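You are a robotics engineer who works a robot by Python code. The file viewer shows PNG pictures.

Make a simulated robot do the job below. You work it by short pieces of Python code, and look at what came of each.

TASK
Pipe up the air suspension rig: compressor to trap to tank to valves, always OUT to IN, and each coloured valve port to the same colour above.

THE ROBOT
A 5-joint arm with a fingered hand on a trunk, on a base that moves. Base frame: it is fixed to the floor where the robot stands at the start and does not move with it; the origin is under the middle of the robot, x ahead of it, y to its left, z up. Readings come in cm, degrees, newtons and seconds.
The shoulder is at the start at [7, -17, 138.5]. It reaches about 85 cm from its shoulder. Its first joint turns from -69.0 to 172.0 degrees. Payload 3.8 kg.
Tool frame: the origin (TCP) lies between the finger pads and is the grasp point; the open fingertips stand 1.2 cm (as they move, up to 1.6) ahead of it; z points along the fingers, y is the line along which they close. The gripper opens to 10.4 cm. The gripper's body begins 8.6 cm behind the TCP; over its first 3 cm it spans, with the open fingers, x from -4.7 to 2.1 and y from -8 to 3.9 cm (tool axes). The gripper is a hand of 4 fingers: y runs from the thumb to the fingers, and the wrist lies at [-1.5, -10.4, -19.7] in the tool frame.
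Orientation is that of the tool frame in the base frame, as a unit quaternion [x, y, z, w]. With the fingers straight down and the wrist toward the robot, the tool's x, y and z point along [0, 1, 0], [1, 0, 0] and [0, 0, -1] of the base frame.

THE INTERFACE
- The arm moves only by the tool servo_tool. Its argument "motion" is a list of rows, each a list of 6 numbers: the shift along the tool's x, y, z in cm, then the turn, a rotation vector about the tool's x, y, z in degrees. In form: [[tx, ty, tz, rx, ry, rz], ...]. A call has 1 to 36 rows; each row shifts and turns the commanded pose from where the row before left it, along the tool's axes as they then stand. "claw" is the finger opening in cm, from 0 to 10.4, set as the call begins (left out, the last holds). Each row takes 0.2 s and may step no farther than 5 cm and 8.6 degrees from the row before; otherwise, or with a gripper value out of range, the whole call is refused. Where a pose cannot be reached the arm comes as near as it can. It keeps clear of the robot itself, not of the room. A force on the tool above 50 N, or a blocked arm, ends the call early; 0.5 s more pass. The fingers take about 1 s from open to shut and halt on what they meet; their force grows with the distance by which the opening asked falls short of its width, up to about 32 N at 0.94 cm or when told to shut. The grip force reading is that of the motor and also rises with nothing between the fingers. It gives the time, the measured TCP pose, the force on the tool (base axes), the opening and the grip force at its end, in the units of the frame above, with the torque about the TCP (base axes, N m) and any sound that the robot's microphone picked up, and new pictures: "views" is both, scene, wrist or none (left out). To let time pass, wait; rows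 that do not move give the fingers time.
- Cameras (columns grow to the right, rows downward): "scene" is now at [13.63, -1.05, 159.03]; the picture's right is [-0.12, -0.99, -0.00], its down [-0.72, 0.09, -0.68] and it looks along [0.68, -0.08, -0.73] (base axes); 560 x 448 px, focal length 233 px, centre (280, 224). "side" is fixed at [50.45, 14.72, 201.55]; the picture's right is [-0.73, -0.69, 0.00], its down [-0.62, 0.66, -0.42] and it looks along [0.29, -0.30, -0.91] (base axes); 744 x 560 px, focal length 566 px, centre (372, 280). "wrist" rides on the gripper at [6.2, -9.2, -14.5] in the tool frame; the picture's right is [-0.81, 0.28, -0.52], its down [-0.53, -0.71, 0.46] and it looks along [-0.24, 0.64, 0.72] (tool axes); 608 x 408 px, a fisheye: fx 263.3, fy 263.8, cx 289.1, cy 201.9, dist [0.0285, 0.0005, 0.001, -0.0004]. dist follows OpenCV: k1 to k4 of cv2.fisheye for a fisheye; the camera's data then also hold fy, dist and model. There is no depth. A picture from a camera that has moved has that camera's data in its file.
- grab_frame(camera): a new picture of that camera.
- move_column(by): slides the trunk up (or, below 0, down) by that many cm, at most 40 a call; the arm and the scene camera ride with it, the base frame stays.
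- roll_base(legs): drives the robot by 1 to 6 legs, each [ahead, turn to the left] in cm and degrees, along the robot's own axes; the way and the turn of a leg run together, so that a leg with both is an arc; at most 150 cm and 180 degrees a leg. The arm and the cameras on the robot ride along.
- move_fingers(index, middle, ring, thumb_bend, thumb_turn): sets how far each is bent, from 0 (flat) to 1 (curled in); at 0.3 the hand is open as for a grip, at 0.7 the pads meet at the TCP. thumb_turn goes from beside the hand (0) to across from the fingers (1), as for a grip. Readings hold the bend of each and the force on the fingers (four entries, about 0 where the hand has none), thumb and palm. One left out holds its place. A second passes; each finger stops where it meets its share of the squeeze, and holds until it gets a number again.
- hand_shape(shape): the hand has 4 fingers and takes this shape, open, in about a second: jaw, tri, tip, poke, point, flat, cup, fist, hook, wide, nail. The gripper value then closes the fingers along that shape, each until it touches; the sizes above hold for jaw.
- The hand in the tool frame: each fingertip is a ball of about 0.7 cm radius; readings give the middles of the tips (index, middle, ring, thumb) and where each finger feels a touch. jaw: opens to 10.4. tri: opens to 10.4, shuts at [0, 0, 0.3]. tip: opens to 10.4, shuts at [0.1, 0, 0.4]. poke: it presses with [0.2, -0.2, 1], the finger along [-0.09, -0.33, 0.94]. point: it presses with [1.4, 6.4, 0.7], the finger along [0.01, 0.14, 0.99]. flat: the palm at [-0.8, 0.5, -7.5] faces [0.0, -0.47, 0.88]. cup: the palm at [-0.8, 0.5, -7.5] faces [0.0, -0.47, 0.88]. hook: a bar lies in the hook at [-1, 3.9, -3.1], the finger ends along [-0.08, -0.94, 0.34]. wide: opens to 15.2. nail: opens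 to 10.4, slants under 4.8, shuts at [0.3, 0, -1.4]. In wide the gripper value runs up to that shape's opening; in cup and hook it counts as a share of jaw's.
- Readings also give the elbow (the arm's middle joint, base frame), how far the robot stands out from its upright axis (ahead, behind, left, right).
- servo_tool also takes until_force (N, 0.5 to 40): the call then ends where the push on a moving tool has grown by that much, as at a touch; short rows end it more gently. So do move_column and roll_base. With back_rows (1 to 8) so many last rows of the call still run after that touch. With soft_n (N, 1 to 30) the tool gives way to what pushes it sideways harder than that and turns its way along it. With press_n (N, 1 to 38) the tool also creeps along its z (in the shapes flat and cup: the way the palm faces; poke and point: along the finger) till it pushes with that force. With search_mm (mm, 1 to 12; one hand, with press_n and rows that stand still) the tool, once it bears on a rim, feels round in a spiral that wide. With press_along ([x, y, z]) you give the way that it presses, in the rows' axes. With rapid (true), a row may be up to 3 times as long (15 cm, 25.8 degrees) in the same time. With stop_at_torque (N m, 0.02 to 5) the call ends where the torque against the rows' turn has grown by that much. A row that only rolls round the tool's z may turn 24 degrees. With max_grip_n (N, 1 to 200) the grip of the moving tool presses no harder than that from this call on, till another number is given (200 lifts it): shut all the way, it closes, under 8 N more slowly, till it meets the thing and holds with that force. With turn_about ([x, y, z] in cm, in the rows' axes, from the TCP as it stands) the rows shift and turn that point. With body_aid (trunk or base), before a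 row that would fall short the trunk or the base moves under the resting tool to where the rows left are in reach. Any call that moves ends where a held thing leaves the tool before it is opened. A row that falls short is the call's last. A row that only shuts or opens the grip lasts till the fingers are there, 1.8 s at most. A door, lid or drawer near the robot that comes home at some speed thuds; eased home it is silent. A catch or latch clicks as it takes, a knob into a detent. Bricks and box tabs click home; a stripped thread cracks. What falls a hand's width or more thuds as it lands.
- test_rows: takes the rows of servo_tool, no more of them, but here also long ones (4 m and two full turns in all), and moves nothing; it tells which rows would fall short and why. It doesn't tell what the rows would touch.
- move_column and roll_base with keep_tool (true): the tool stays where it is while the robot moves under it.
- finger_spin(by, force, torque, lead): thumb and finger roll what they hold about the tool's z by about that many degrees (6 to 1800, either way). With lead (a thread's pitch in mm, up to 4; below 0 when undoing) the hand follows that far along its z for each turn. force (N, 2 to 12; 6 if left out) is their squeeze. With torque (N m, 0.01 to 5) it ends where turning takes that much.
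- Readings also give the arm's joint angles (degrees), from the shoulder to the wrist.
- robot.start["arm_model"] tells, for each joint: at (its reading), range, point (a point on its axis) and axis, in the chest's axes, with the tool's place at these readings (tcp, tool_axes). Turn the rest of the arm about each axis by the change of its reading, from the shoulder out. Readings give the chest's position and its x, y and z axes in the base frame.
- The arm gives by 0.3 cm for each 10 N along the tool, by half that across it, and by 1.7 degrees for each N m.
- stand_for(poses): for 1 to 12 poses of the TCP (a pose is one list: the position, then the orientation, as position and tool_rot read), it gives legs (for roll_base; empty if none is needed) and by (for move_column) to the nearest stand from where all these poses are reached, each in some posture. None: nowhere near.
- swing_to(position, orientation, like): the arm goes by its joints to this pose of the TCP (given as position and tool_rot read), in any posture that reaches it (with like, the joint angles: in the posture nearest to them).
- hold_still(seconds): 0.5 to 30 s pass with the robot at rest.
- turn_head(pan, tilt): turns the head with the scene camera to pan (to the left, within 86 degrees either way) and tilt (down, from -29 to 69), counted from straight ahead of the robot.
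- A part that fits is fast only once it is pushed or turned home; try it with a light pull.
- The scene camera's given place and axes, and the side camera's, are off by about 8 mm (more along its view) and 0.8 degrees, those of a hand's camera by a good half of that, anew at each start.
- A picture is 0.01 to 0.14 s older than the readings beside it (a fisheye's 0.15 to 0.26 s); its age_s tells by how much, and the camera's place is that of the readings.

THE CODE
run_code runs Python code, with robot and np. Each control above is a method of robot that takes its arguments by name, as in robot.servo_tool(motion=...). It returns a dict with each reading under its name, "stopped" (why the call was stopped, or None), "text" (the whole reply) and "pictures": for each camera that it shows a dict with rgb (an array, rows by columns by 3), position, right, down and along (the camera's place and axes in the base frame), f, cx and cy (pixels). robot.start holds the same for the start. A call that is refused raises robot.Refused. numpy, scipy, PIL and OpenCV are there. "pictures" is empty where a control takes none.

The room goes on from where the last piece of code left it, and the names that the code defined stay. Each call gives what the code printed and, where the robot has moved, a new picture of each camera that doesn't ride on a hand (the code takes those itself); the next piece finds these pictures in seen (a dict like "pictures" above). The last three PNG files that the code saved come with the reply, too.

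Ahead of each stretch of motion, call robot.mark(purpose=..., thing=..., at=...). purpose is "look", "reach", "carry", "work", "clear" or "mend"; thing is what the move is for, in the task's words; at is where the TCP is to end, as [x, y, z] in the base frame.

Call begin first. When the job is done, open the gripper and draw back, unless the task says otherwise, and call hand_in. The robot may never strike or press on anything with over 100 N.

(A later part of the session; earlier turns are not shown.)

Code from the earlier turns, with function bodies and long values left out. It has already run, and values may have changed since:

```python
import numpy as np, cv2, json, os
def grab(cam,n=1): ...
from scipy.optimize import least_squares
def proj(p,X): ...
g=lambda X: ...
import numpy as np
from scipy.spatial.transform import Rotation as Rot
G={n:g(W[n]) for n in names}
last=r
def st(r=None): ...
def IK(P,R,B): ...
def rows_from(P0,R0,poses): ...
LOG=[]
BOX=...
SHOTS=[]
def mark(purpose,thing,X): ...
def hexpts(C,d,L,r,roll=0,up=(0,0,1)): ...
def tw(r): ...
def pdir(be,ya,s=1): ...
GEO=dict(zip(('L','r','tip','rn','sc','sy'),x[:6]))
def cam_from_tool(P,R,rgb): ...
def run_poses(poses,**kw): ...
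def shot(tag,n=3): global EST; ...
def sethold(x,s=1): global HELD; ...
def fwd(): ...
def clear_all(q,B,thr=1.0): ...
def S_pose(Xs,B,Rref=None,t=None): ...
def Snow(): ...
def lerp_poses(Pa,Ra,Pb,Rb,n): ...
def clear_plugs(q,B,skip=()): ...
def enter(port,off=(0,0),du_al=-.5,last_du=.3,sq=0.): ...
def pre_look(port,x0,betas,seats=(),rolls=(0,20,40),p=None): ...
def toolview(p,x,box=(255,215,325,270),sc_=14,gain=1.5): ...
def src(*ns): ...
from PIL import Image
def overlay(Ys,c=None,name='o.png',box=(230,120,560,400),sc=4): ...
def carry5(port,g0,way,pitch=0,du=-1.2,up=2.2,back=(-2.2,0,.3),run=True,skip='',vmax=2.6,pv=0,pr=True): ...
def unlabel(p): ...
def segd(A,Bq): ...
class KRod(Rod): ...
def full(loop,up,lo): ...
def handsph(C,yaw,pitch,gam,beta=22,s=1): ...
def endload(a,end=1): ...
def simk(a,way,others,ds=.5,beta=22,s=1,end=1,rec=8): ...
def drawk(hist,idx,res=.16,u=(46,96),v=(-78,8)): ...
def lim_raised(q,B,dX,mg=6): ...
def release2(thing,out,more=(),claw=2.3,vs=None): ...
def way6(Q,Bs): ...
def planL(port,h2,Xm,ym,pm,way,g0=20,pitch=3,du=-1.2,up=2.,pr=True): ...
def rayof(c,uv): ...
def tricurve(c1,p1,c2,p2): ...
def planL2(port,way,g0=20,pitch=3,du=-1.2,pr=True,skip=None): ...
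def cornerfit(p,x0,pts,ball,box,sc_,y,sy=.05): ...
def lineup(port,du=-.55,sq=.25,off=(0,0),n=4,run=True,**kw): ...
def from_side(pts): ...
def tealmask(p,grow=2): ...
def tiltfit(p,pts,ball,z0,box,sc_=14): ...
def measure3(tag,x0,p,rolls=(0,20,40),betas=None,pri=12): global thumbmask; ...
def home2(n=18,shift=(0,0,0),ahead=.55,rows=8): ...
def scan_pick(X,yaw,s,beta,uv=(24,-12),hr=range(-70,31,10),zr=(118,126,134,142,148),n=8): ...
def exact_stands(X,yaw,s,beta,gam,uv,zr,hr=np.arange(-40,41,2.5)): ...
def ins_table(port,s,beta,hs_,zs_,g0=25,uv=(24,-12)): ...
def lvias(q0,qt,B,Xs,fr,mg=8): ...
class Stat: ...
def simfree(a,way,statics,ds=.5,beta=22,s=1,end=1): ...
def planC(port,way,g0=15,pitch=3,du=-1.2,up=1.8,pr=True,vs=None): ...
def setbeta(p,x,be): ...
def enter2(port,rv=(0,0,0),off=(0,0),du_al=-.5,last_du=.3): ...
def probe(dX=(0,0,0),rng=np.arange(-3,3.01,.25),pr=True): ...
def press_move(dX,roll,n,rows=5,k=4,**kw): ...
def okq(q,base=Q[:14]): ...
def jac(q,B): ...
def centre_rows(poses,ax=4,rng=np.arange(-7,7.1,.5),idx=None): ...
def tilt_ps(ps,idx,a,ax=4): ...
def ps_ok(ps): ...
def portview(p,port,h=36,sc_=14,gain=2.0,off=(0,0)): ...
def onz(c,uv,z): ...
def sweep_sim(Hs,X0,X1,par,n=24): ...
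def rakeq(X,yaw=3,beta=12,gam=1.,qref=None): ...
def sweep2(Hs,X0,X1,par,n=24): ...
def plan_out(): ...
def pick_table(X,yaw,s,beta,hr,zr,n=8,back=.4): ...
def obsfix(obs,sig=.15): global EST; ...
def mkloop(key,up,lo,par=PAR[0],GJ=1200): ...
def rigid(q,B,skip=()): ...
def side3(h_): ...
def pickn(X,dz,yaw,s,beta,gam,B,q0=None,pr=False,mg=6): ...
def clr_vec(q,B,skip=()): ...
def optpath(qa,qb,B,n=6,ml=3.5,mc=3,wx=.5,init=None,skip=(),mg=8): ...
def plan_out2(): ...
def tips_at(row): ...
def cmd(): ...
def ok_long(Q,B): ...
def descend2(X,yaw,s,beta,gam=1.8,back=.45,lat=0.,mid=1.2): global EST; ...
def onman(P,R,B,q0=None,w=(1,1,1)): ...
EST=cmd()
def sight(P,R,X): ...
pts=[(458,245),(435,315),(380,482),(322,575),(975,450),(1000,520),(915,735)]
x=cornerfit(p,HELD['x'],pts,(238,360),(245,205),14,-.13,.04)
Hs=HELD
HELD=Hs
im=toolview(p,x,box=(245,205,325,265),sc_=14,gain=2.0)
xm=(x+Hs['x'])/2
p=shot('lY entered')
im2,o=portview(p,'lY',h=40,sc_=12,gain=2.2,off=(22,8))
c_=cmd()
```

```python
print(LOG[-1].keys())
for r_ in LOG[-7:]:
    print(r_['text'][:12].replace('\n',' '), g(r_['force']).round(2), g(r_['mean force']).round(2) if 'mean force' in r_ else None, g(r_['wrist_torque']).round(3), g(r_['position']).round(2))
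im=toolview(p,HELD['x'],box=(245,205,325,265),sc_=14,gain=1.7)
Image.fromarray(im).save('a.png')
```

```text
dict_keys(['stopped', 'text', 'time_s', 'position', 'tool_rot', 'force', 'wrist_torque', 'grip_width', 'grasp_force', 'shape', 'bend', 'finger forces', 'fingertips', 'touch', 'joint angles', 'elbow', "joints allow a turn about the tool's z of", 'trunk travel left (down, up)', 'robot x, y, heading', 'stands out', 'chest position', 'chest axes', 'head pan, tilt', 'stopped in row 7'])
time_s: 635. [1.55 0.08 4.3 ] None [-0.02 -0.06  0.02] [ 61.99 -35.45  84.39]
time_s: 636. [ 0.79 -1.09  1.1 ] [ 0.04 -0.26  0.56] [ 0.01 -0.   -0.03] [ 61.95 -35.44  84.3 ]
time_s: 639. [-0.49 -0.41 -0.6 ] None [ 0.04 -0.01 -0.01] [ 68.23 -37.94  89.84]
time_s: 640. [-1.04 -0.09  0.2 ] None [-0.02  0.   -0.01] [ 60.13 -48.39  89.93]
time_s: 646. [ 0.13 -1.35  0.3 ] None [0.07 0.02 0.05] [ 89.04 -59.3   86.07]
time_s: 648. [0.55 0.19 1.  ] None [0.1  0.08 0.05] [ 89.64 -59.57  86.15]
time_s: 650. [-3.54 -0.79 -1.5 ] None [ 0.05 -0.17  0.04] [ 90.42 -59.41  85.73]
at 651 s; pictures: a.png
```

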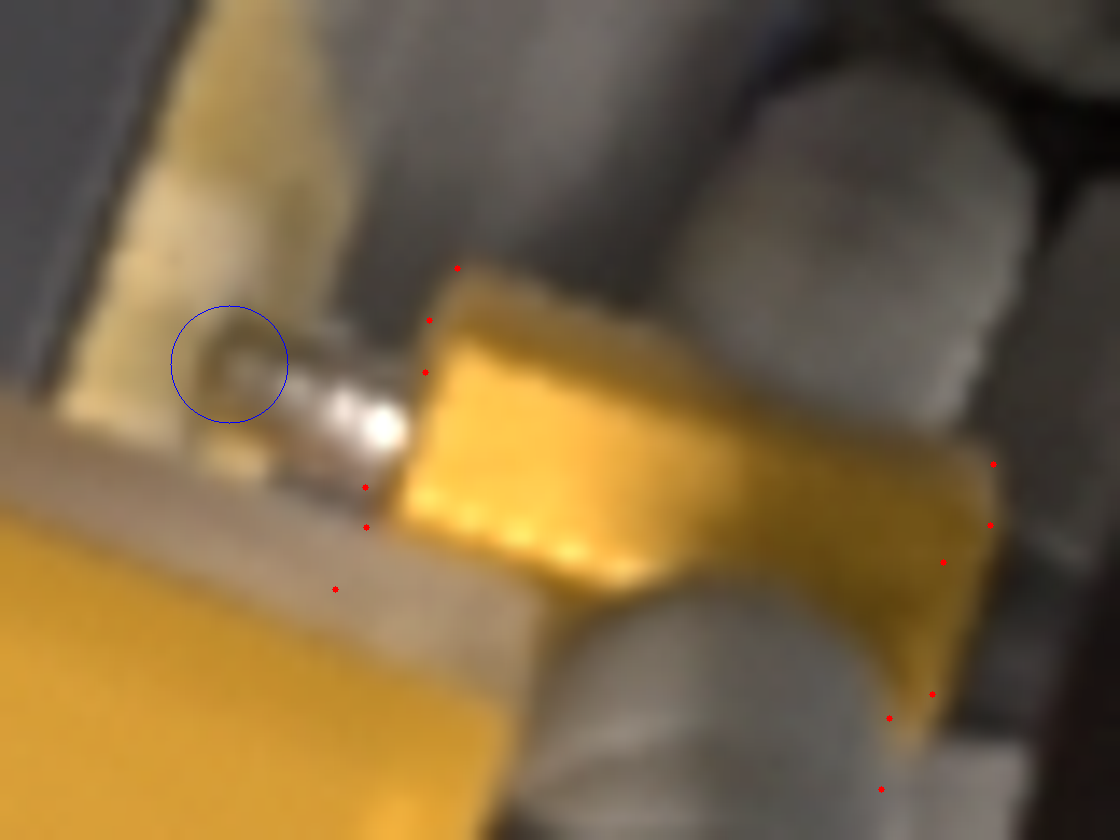

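```python
dX=np.array([0,.06,.06]); ro=probe(dX)
print(ro)
r=press_move(dX,float(np.clip(ro,-.6,.6)),6,rows=5,k=2)
print('S-port',Snow()-G['lY'])
p=shot('lY pressed')
Image.fromarray(toolview(p,HELD['x'],box=(245,205,325,265),sc_=14,gain=1.7)).save('a.png')
Image.fromarray(np.clip(p['rgb']*1.3,0,255).astype(np.uint8)).resize((1216,816)).save('c.png')
```

```text
[0.   0.06 0.06] ok from -3.0 to 2.25 xxxxxxxxxxxxxxxxxxxxxx...
-0.375
t=652.0 stop=None P=[ 90.47 -59.39  85.85] q=[ 58.2  14.3  39.1 -71.5  80.1] B=[ 23.93 -12.06 -12.18 119.27] F=[-3.5  0.1 -0.8] w=0.64 gf=31.9 {'mean force': [-4.88, -1.09, -2.02], 'touch': [[0.4, 0.53, -1.39], None, None, [0.26, -0.65, -1.46]], "joints allow a turn about the tool's z of": [0.0, 0.0]}
   err [ 0.09 -0.06  0.07] [ 0.37 -0.03  0.03]
   touch w [array([ 90.22, -60.41,  86.98]), None, None, array([ 90.05, -59.32,  87.41])] balls [array([ 90.14, -60.8 ,  86.97]), array([ 90.03, -58.92,  87.69])] ff [28.1, 0.0, 0.0, 0.0, 27.1, 0.0]
   torque [ 0.08 -0.13  0.02]
S-port [-0.01 -0.18 -0.04]
at 652 s; pictures: scene, side, a.png, c.png
```

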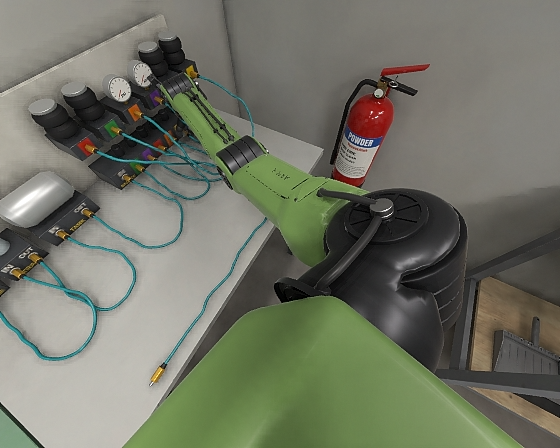

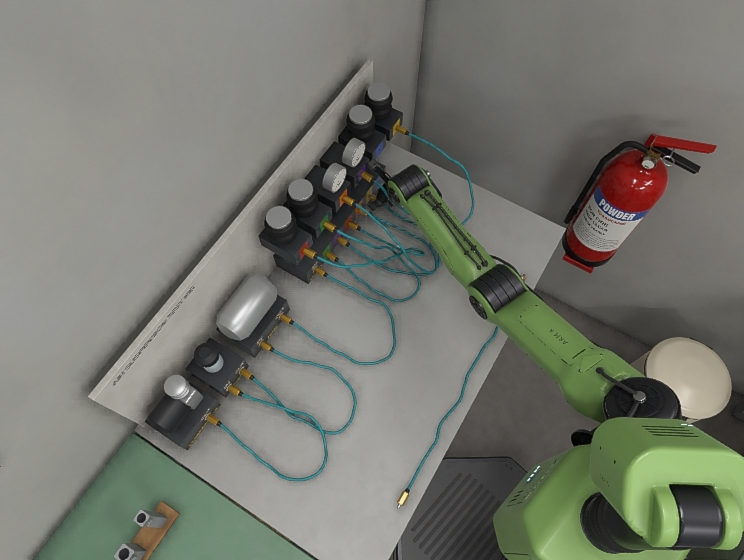

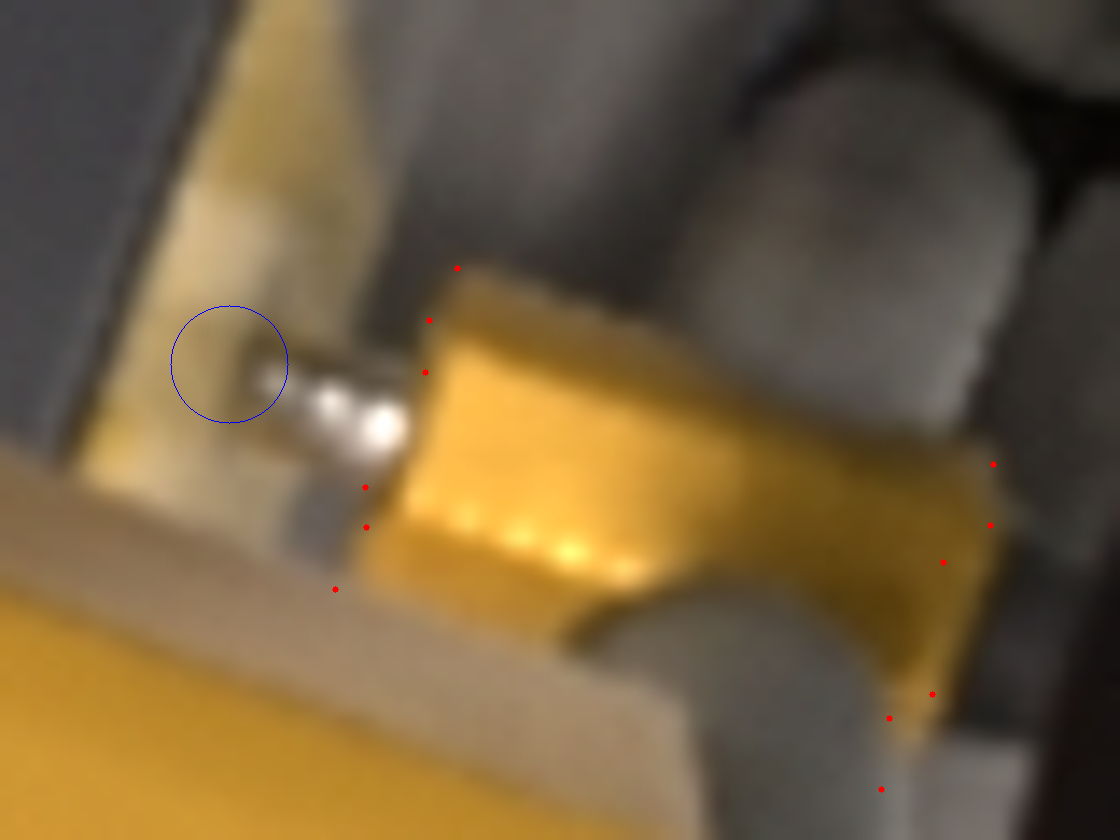

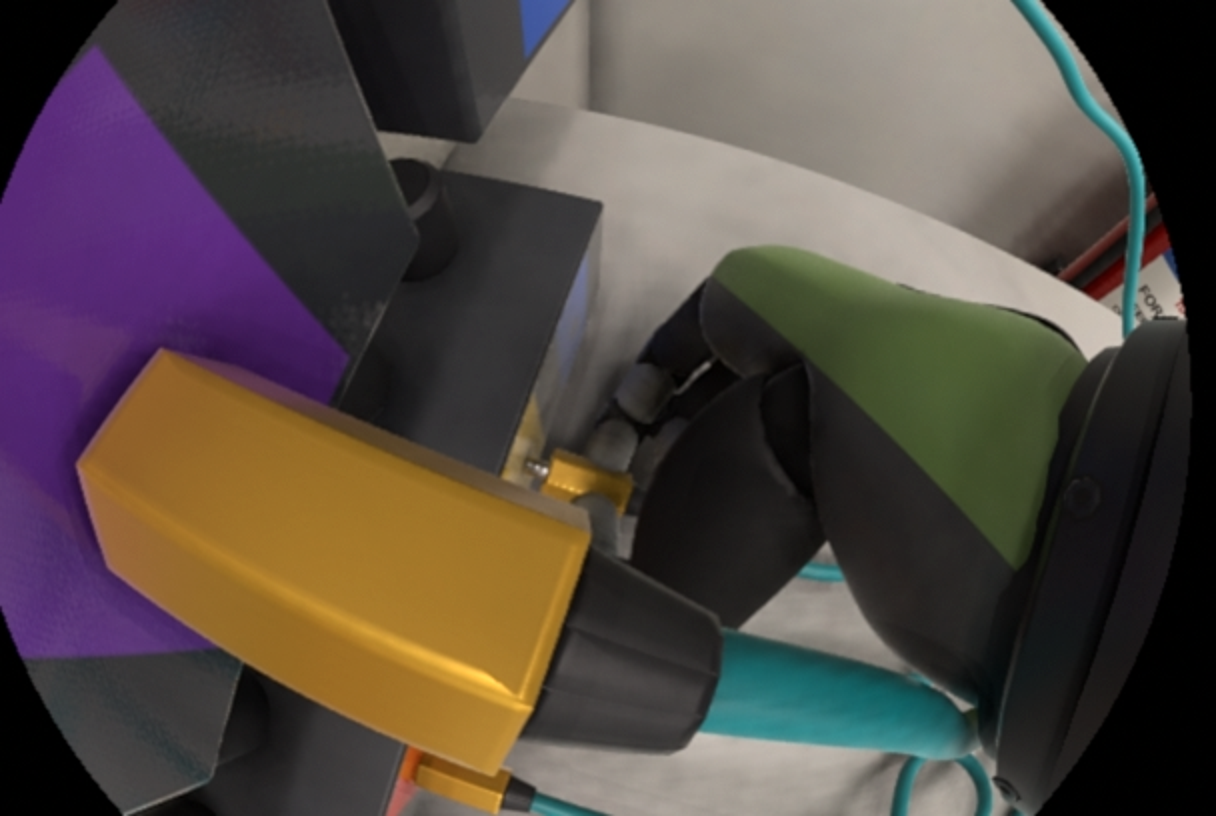

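```python
pts=[(462,262),(437,340),(398,510),(356,580),(982,445),(1005,525),(925,748)]
x=cornerfit(p,HELD['x'],pts,None,(245,205),14,-.13,.04)
print(EST[1]@pdir(x[3],x[4],1))
Image.fromarray(toolview(p,x,box=(245,205,325,265),sc_=14,gain=1.9)).save('a.png')
```

```text
cornerfit [ 0.68 -0.15 -1.53 25.86  1.74 18.32] cost 18.0 sd [0.03 0.04 0.06 1.49 1.04 1.86]
[ 1.   -0.02 -0.  ]
at 652 s; pictures: a.png
```

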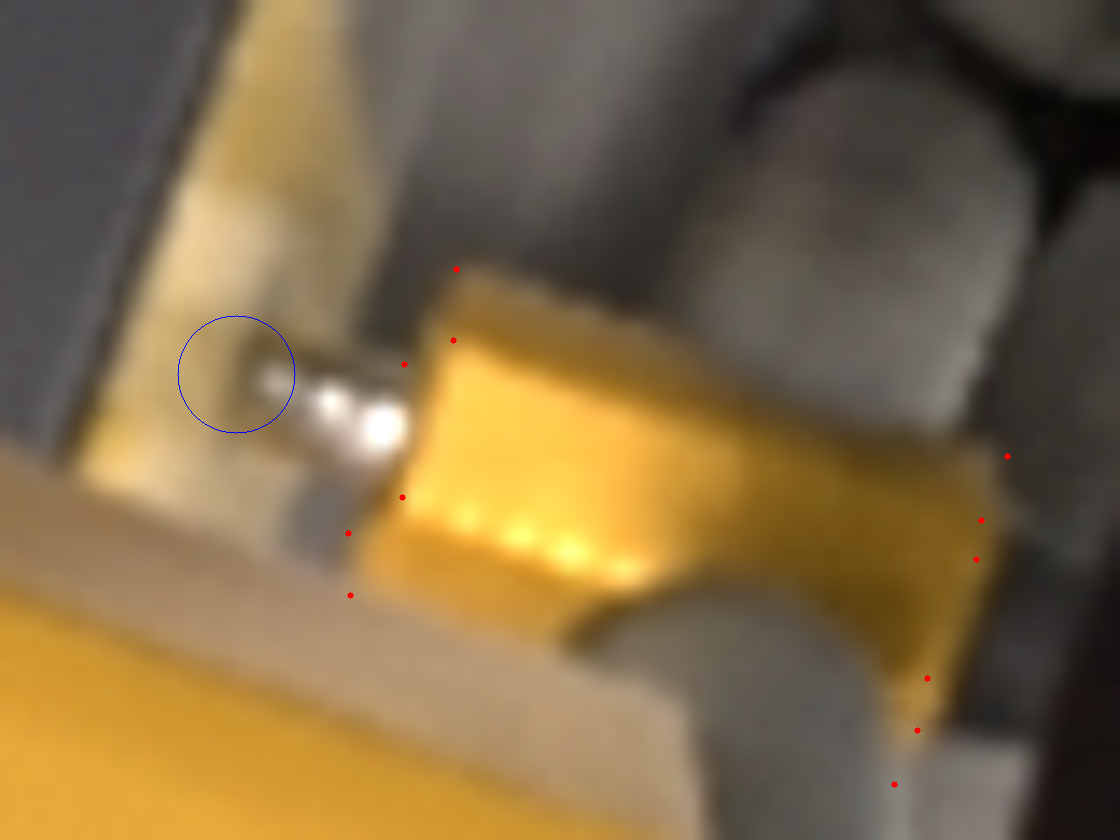

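```python
sethold(x,1)
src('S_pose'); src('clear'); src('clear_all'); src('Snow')
B=st()[3]
print(Snow()-G['lY'])
for dl in (0,.5,1,1.5):
    R=Rot.from_rotvec([0,-np.radians(dl),0]).as_matrix()@EST[1]
    o=S_pose(Snow()+[.62,0,0],B,R); print(dl,np.degrees(np.arcsin(o['R'][0,2])).round(1),o['x'].round(1),o['q'].round(1),clear_all(o['q'],B,.9),clear_plugs(o['q'],B))
c=cam_from_tool(*EST,p['rgb']); print(c['position'])
im=np.clip(p['rgb']*1.3,0,255).astype(np.uint8); im=np.array(Image.fromarray(im).resize((1216,816)))
for ro,col in ((0,(255,0,0)),(30,(0,255,0))):
  for X in hexpts(G['uP']-[1.22,0,0],np.array([1.,0,0]),GEO['L'],GEO['r'],ro,(0,0,1)): cv2.circle(im,tuple(int(v) for v in proj(c,X)*2),4,col,-1)
Image.fromarray(im).save('c.png')
```

```text
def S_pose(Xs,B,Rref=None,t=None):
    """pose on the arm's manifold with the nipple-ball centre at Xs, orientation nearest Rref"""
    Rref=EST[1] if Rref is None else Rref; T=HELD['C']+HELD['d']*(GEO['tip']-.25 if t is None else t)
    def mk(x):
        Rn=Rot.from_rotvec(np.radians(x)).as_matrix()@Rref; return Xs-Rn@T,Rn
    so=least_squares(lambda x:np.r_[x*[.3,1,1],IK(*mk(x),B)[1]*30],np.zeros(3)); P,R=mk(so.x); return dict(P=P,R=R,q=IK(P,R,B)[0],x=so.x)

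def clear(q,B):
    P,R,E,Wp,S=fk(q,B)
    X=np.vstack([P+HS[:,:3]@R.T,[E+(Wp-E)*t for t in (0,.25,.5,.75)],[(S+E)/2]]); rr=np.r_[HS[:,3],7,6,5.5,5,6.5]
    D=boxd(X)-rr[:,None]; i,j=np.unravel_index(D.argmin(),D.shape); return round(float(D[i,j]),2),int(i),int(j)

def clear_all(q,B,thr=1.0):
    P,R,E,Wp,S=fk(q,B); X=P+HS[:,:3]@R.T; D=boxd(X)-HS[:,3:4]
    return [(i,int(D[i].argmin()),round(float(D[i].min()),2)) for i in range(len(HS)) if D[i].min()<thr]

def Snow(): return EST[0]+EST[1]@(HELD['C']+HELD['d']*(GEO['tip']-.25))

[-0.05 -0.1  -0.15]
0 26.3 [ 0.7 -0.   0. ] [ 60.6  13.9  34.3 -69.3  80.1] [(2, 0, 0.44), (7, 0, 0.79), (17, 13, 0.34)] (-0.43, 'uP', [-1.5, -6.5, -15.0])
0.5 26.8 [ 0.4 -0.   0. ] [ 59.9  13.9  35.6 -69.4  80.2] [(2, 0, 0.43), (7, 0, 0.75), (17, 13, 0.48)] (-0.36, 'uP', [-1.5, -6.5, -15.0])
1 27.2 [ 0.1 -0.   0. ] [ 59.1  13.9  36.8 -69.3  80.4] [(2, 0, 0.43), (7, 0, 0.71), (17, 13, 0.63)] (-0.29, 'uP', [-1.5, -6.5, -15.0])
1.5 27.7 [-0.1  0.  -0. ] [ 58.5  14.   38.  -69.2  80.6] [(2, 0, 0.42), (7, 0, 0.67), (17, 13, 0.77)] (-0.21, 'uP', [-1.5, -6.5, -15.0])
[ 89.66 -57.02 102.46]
at 652 s; pictures: c.png
```

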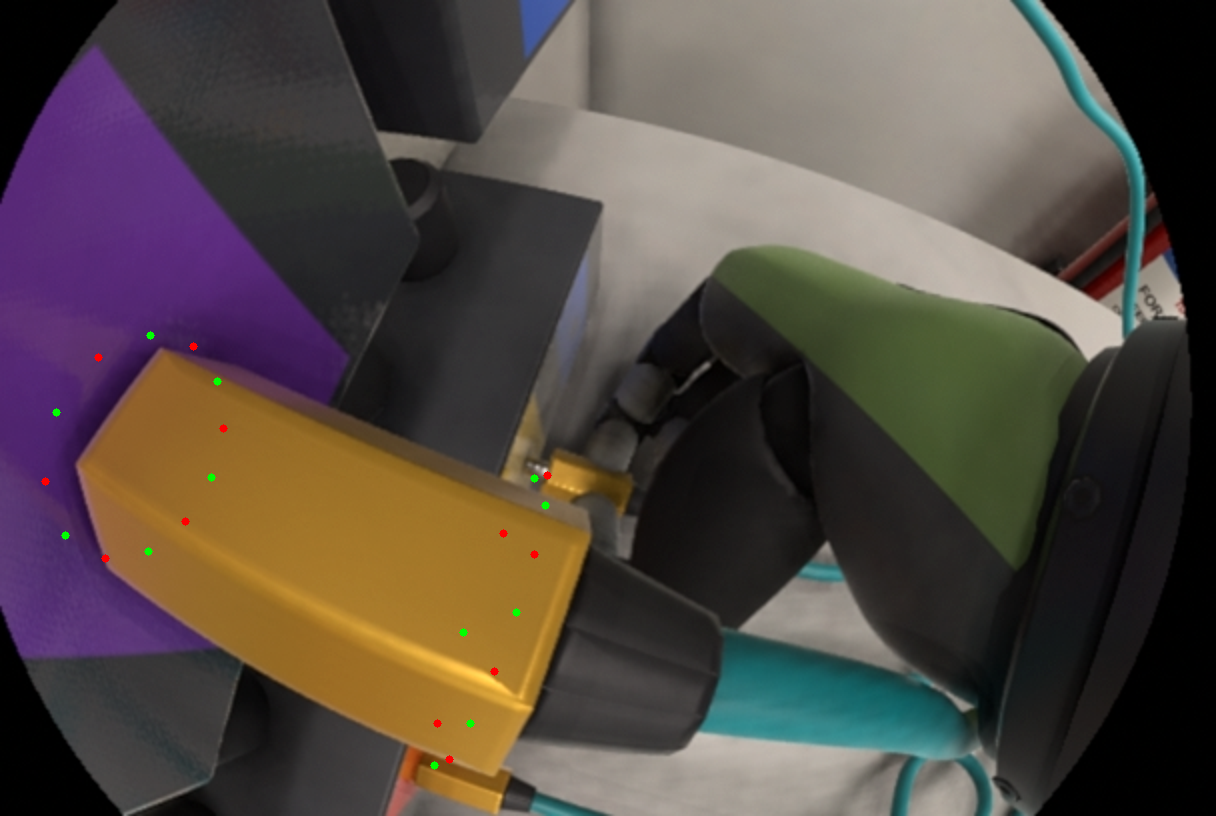

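```python
B=st()[3]
EST=cmd()
def about(Xt,dX,rv,B):
    """manifold pose: the tool point Xt shifted by dX, orientation turned by rv (deg, rig axes)"""
    R0_=Rot.from_rotvec(np.radians(rv)).as_matrix()@EST[1]; Xs=EST[0]+EST[1]@Xt+np.array(dX,float)
    def mk(x):
        Rn=Rot.from_rotvec(np.radians(x)).as_matrix()@R0_; return Xs-Rn@Xt,Rn
    so=least_squares(lambda x:np.r_[x*[.3,1,1],IK(*mk(x),B)[1]*30],np.zeros(3)); return mk(so.x)+(so.x,)
Xp=np.array([.33,-.1,-1.5])
P1,R1,xx=about(Xp,[0,0,-.03],[0,-.8,0],B); print(xx,P1-EST[0])
ps=lerp_poses(EST[0],EST[1],P1,R1,2)+[(P1,R1)]*8
print(robot.test_rows(motion=rows_from(EST[0],EST[1],ps))['text'][:200])
r=run_poses(ps,press_n=18,press_along=fwd(),max_grip_n=200); tw(r); print(g(r['wrist_torque']))
p=shot('lY home?')
Image.fromarray(toolview(p,HELD['x'],box=(245,205,325,265),sc_=14,gain=1.9)).save('a.png')
Image.fromarray(np.clip(p['rgb']*1.3,0,255).astype(np.uint8)).resize((1216,816)).save('c.png')
```

```text
cmd-EST [ 0.17 -0.08  0.1 ] [0.02 0.08 0.07]
[-0.23  0.01 -0.01] [ 0.02 -0.01 -0.03]
every row is in reach
fingertips at the last pose, as now bent (base frame): [[100.9, -41.1, 87.0], [97.9, -42.0, 90.5], [96.1, -42.1, 90.5], [100.3, -39.2, 87.8]]
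t=654.2 stop=None P=[ 90.91 -59.66  85.65] q=[ 59.6  14.1  35.5 -68.8  80.3] B=[ 23.75 -12.17 -12.19 119.28] F=[-16.6  -0.8  -2.3] w=0.66 gf=31.6 {'mean force': [-15.88, -3.21, -1.7], 'touch': [[0.43, 0.56, -1.44], None, None, [0.07, -0.63, -1.61]], "joints allow a turn about the tool's z of": [0.0, 0.0]}
   err [ 0.26 -0.24 -0.26] [ 0.54 -0.14 -0.23]
   touch w [array([ 90.64, -60.74,  86.81]), None, None, array([ 90.23, -59.63,  87.24])] balls [array([ 90.56, -61.07,  86.76]), array([ 90.11, -59.21,  87.52])] ff [27.7, 0.0, 0.0, 0.0, 28.9, 0.0]
[ 0.09 -0.4  -0.05]
at 654 s; pictures: scene, side, a.png, c.png
```

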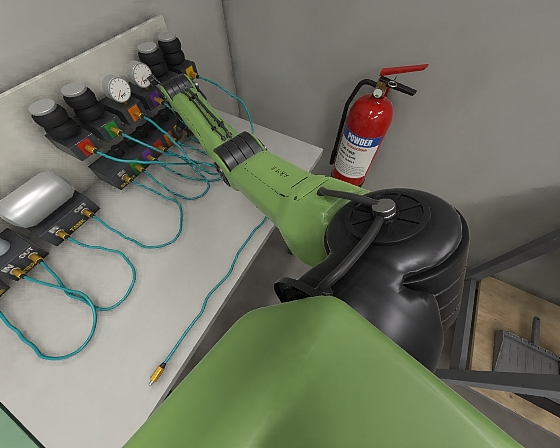

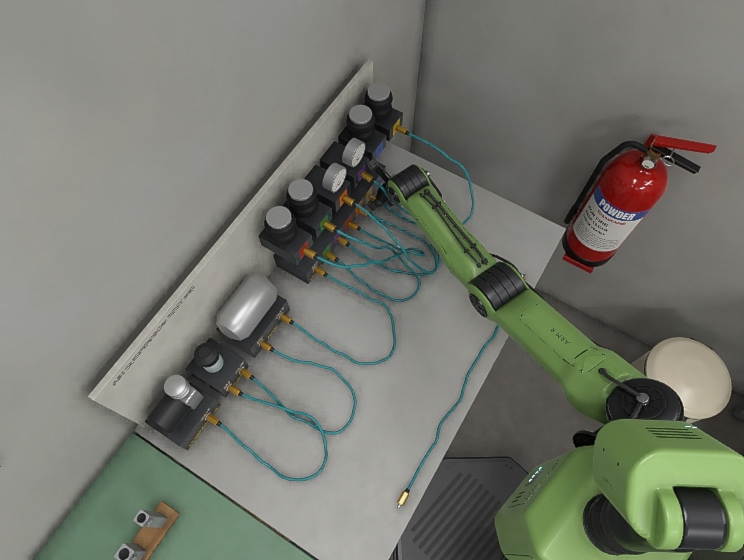

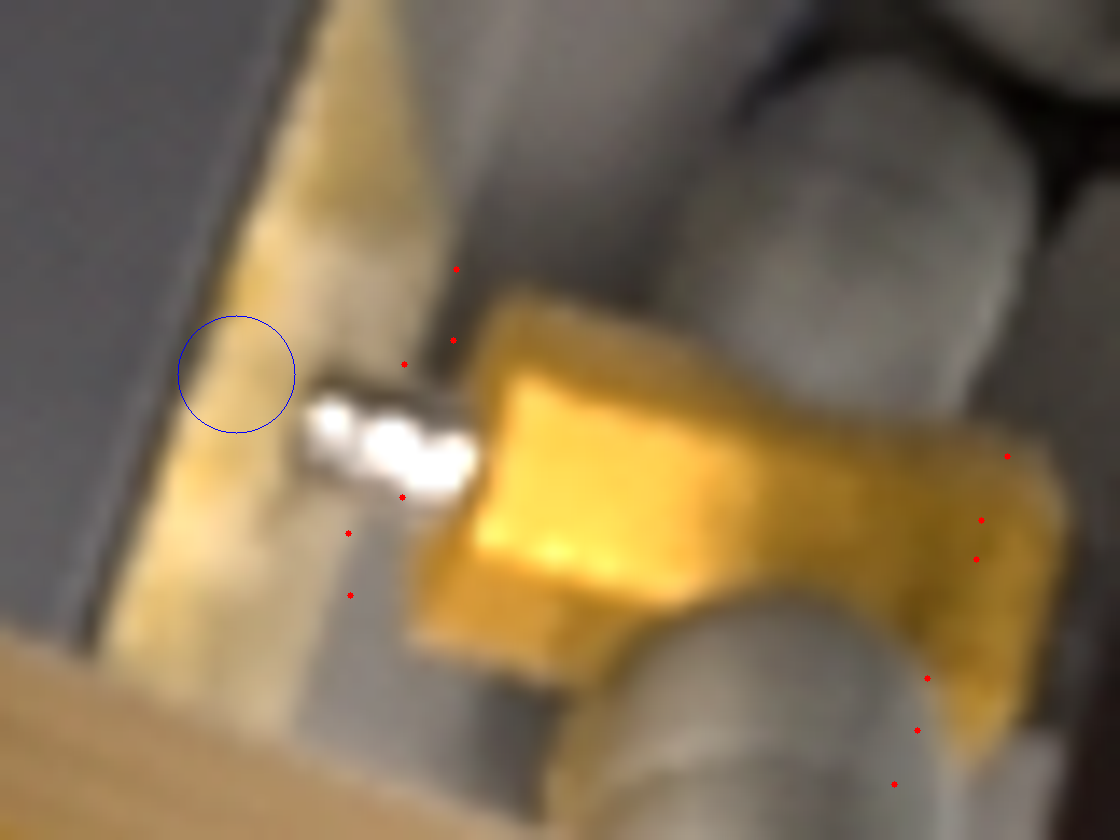

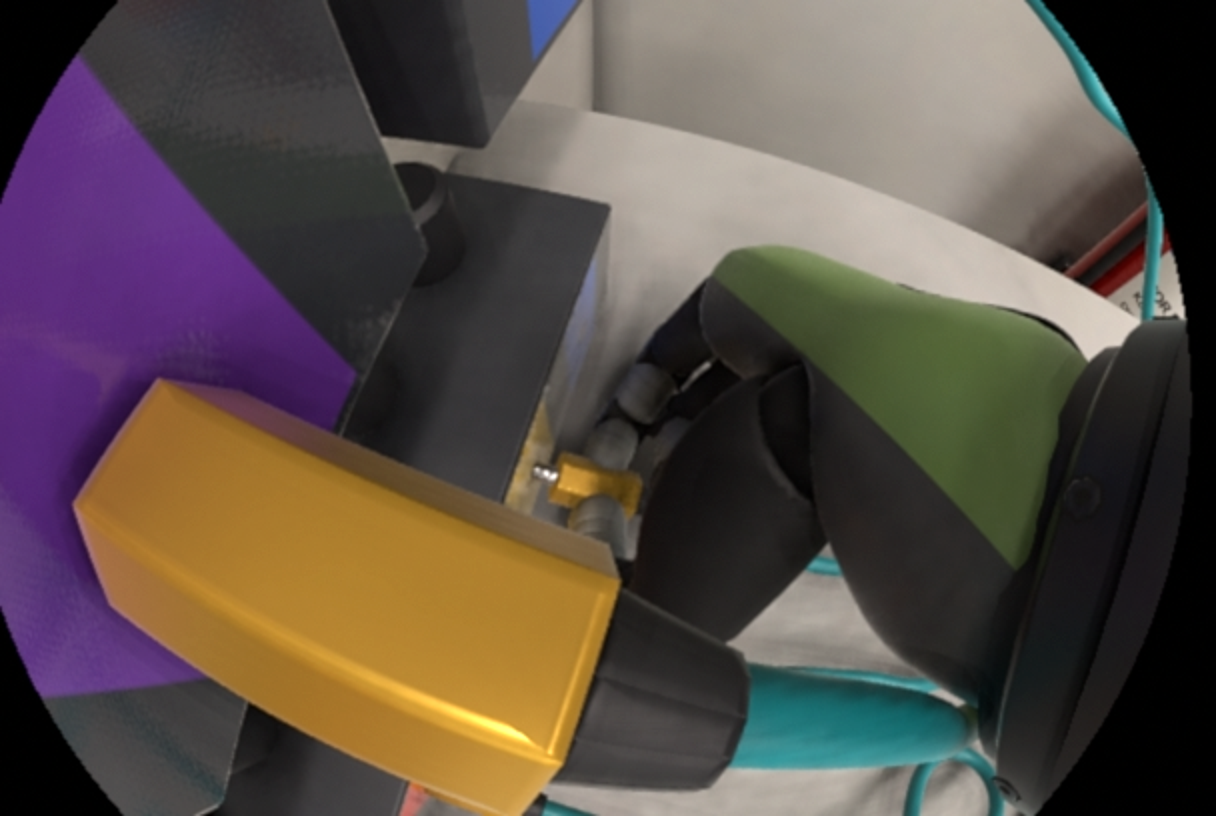

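```python
pts=[(520,290),(512,378),(475,545),(410,635),(1035,440),(1070,515),(985,765)]
for y_,sy_ in ((-.13,.04),(-.13,.1),(0,.04)):
    x=cornerfit(p,HELD['x'],pts,None,(245,205),14,y_,sy_)
    print(EST[1]@pdir(x[3],x[4],1), EST[0]+EST[1]@x[:3]-G['lY'])
x=cornerfit(p,HELD['x'],pts,None,(245,205),14,-.1,.04)
Image.fromarray(toolview(p,x,box=(245,205,325,265),sc_=14,gain=1.9)).save('a.png')
print(last['fingertips'],last['touch'],LOG[-2]['fingertips'],LOG[-2]['touch'])
```

```text
cornerfit [ 0.5  -0.13 -1.7  35.12  2.22 22.52] cost 12.1 sd [0.03 0.04 0.06 1.71 1.19 2.51]
[ 0.99  0.03 -0.14] [-1.89 -0.42 -0.26]
   cornerfit [ 0.5  -0.13 -1.71 35.15  2.24 22.5 ] cost 12.1 sd [0.05 0.07 0.1  1.83 1.26 2.55]
[ 0.99  0.03 -0.14] [-1.89 -0.41 -0.26]
   cornerfit [ 0.42 -0.02 -1.55 34.04  1.51 23.26] cost 12.9 sd [0.03 0.04 0.06 1.8  1.25 2.57]
[ 0.99  0.03 -0.12] [-1.89 -0.46 -0.46]
   cornerfit [ 0.48 -0.1  -1.67 34.86  2.05 22.7 ] cost 12.2 sd [0.03 0.04 0.06 1.73 1.21 2.53]
[[0.39, 0.89, -1.55], [-0.79, -0.17, -5.88], [-2.45, -0.37, -6.64], [0.02, -1.13, -1.75]] [[0.43, 0.56, -1.44], None, None, [0.07, -0.63, -1.61]] [[0.39, 0.89, -1.55], [-0.79, -0.17, -5.88], [-2.45, -0.37, -6.64], [0.29, -1.12, -1.57]] [[0.4, 0.53, -1.39], None, None, [0.26, -0.65, -1.46]]
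at 654 s; pictures: a.png
```

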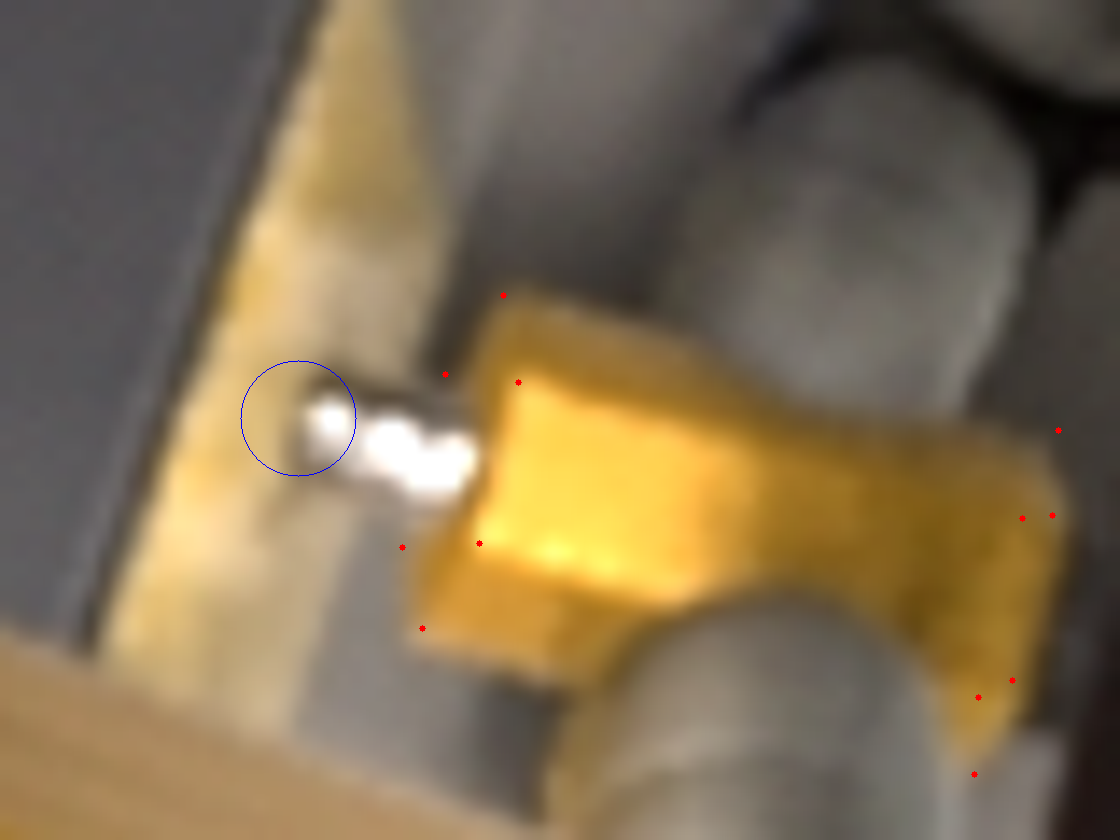

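```python
print([s_['tag'] for s_ in SHOTS[-6:]])
ims=[]
for s_ in SHOTS[-4:]:
    im=np.clip(s_['rgb']*1.9,0,255).astype(np.uint8)
    ims.append(np.array(Image.fromarray(im).crop((225,90,325,270)).resize((500,900),Image.BICUBIC)))
Image.fromarray(np.hstack(ims)).save('a.png')
pp=grab('wrist',8)
im=np.clip(pp['rgb']*1.7,0,255).astype(np.uint8)
Image.fromarray(im).crop((240,190,330,270)).resize((90*13,80*13),Image.LANCZOS).save('b.png')
print(BOX.shape if 'BOX' in globals() else None); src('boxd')
```

```text
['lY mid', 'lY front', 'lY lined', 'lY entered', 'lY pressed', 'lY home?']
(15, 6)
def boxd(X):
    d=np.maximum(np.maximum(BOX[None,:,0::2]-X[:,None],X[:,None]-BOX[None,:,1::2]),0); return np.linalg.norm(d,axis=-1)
at 654 s; pictures: a.png, b.png
```

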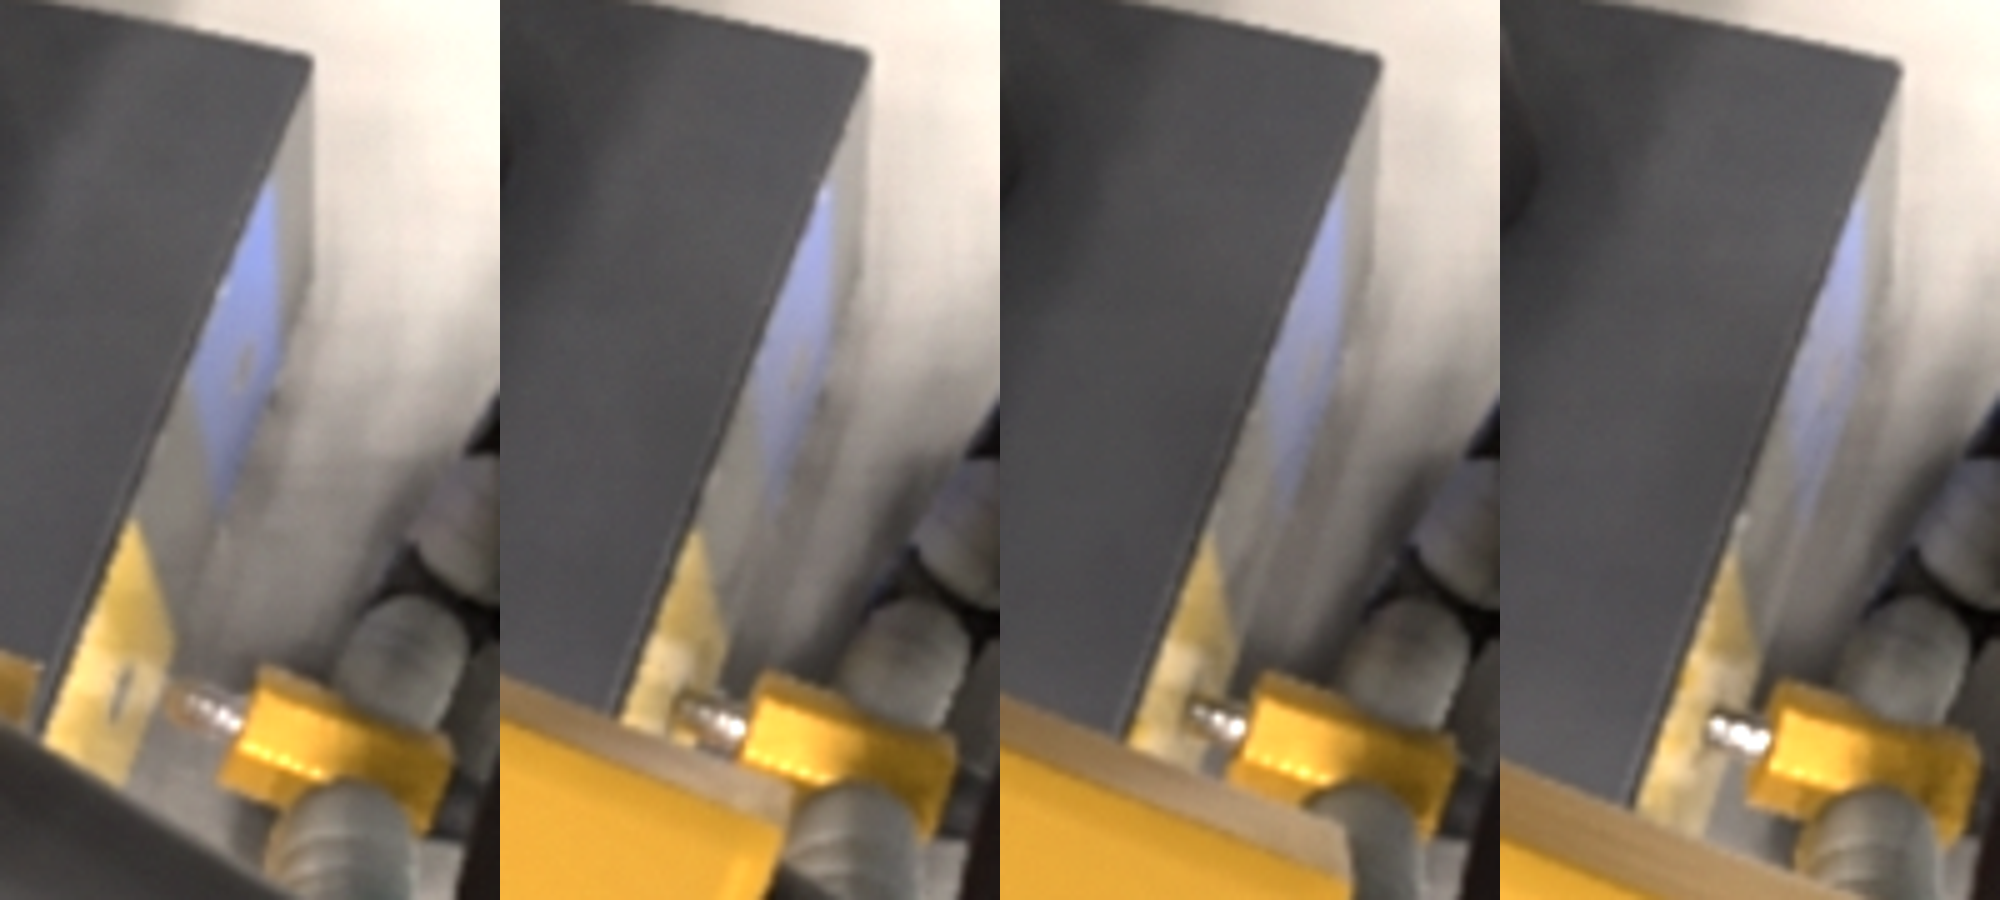

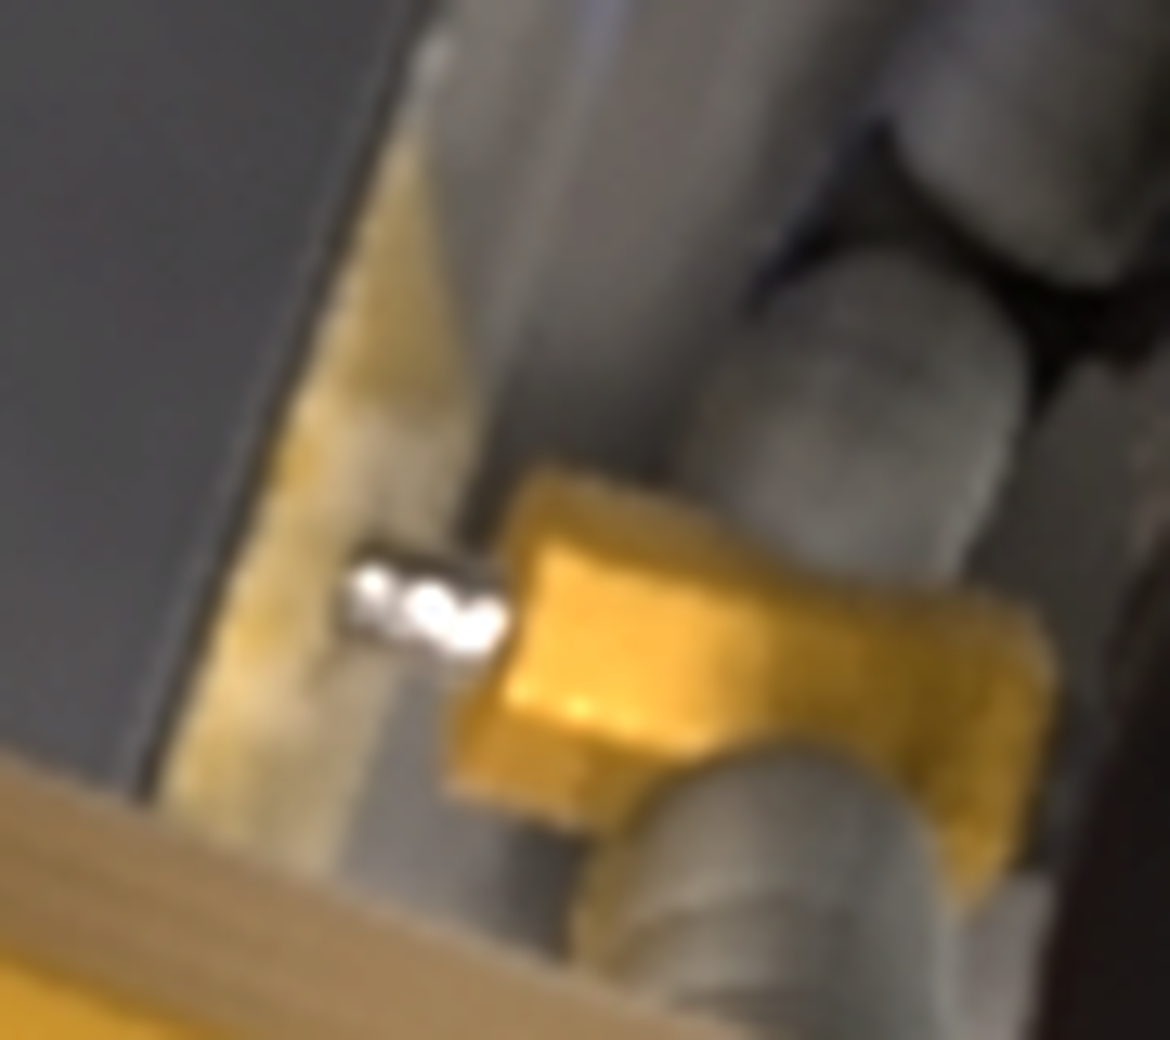

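```python
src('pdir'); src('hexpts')
pp['tool']=p['tool']
pts2=[(548,465),(545,540),(505,700),(450,795),(450,712),(505,530),(1020,605),(1058,675),(975,915)]
for b0,y0 in ((15,-8),(15,8),(22,-8),(22,8),(35,2)):
    x0=np.r_[.5,-.13,-1.65,b0,y0,20]
    x=cornerfit(pp,x0,pts2,None,(240,190),13,-.1,.05)
    d=EST[1]@pdir(x[3],x[4],1); print(d,'S',EST[0]+EST[1]@(x[:3]+pdir(x[3],x[4],1)*(GEO['tip']-.25))-G['lY'])
```

```text
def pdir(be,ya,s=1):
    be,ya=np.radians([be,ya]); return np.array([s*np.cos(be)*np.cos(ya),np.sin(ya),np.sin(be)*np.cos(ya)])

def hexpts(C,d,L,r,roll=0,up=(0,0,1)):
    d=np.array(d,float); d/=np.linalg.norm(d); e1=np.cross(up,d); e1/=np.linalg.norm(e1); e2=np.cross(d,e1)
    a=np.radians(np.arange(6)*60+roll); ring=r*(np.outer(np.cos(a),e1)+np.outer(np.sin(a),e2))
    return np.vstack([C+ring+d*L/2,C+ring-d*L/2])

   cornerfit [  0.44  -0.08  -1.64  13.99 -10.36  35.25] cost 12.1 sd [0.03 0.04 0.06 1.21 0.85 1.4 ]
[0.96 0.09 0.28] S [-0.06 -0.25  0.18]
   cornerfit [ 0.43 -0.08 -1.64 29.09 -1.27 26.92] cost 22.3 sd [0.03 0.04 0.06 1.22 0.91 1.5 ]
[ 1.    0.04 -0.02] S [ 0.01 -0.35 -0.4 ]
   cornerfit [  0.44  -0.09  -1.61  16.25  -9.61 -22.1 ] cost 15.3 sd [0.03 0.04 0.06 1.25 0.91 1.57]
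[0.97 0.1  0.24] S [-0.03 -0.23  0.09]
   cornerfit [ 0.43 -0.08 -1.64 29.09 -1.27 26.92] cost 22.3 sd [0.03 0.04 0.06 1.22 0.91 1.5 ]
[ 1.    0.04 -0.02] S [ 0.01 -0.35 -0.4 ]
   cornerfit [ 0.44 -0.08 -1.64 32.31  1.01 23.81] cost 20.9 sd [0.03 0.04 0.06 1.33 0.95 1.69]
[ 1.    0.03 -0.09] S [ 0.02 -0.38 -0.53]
at 654 s; pictures: none, as the robot has not moved
```

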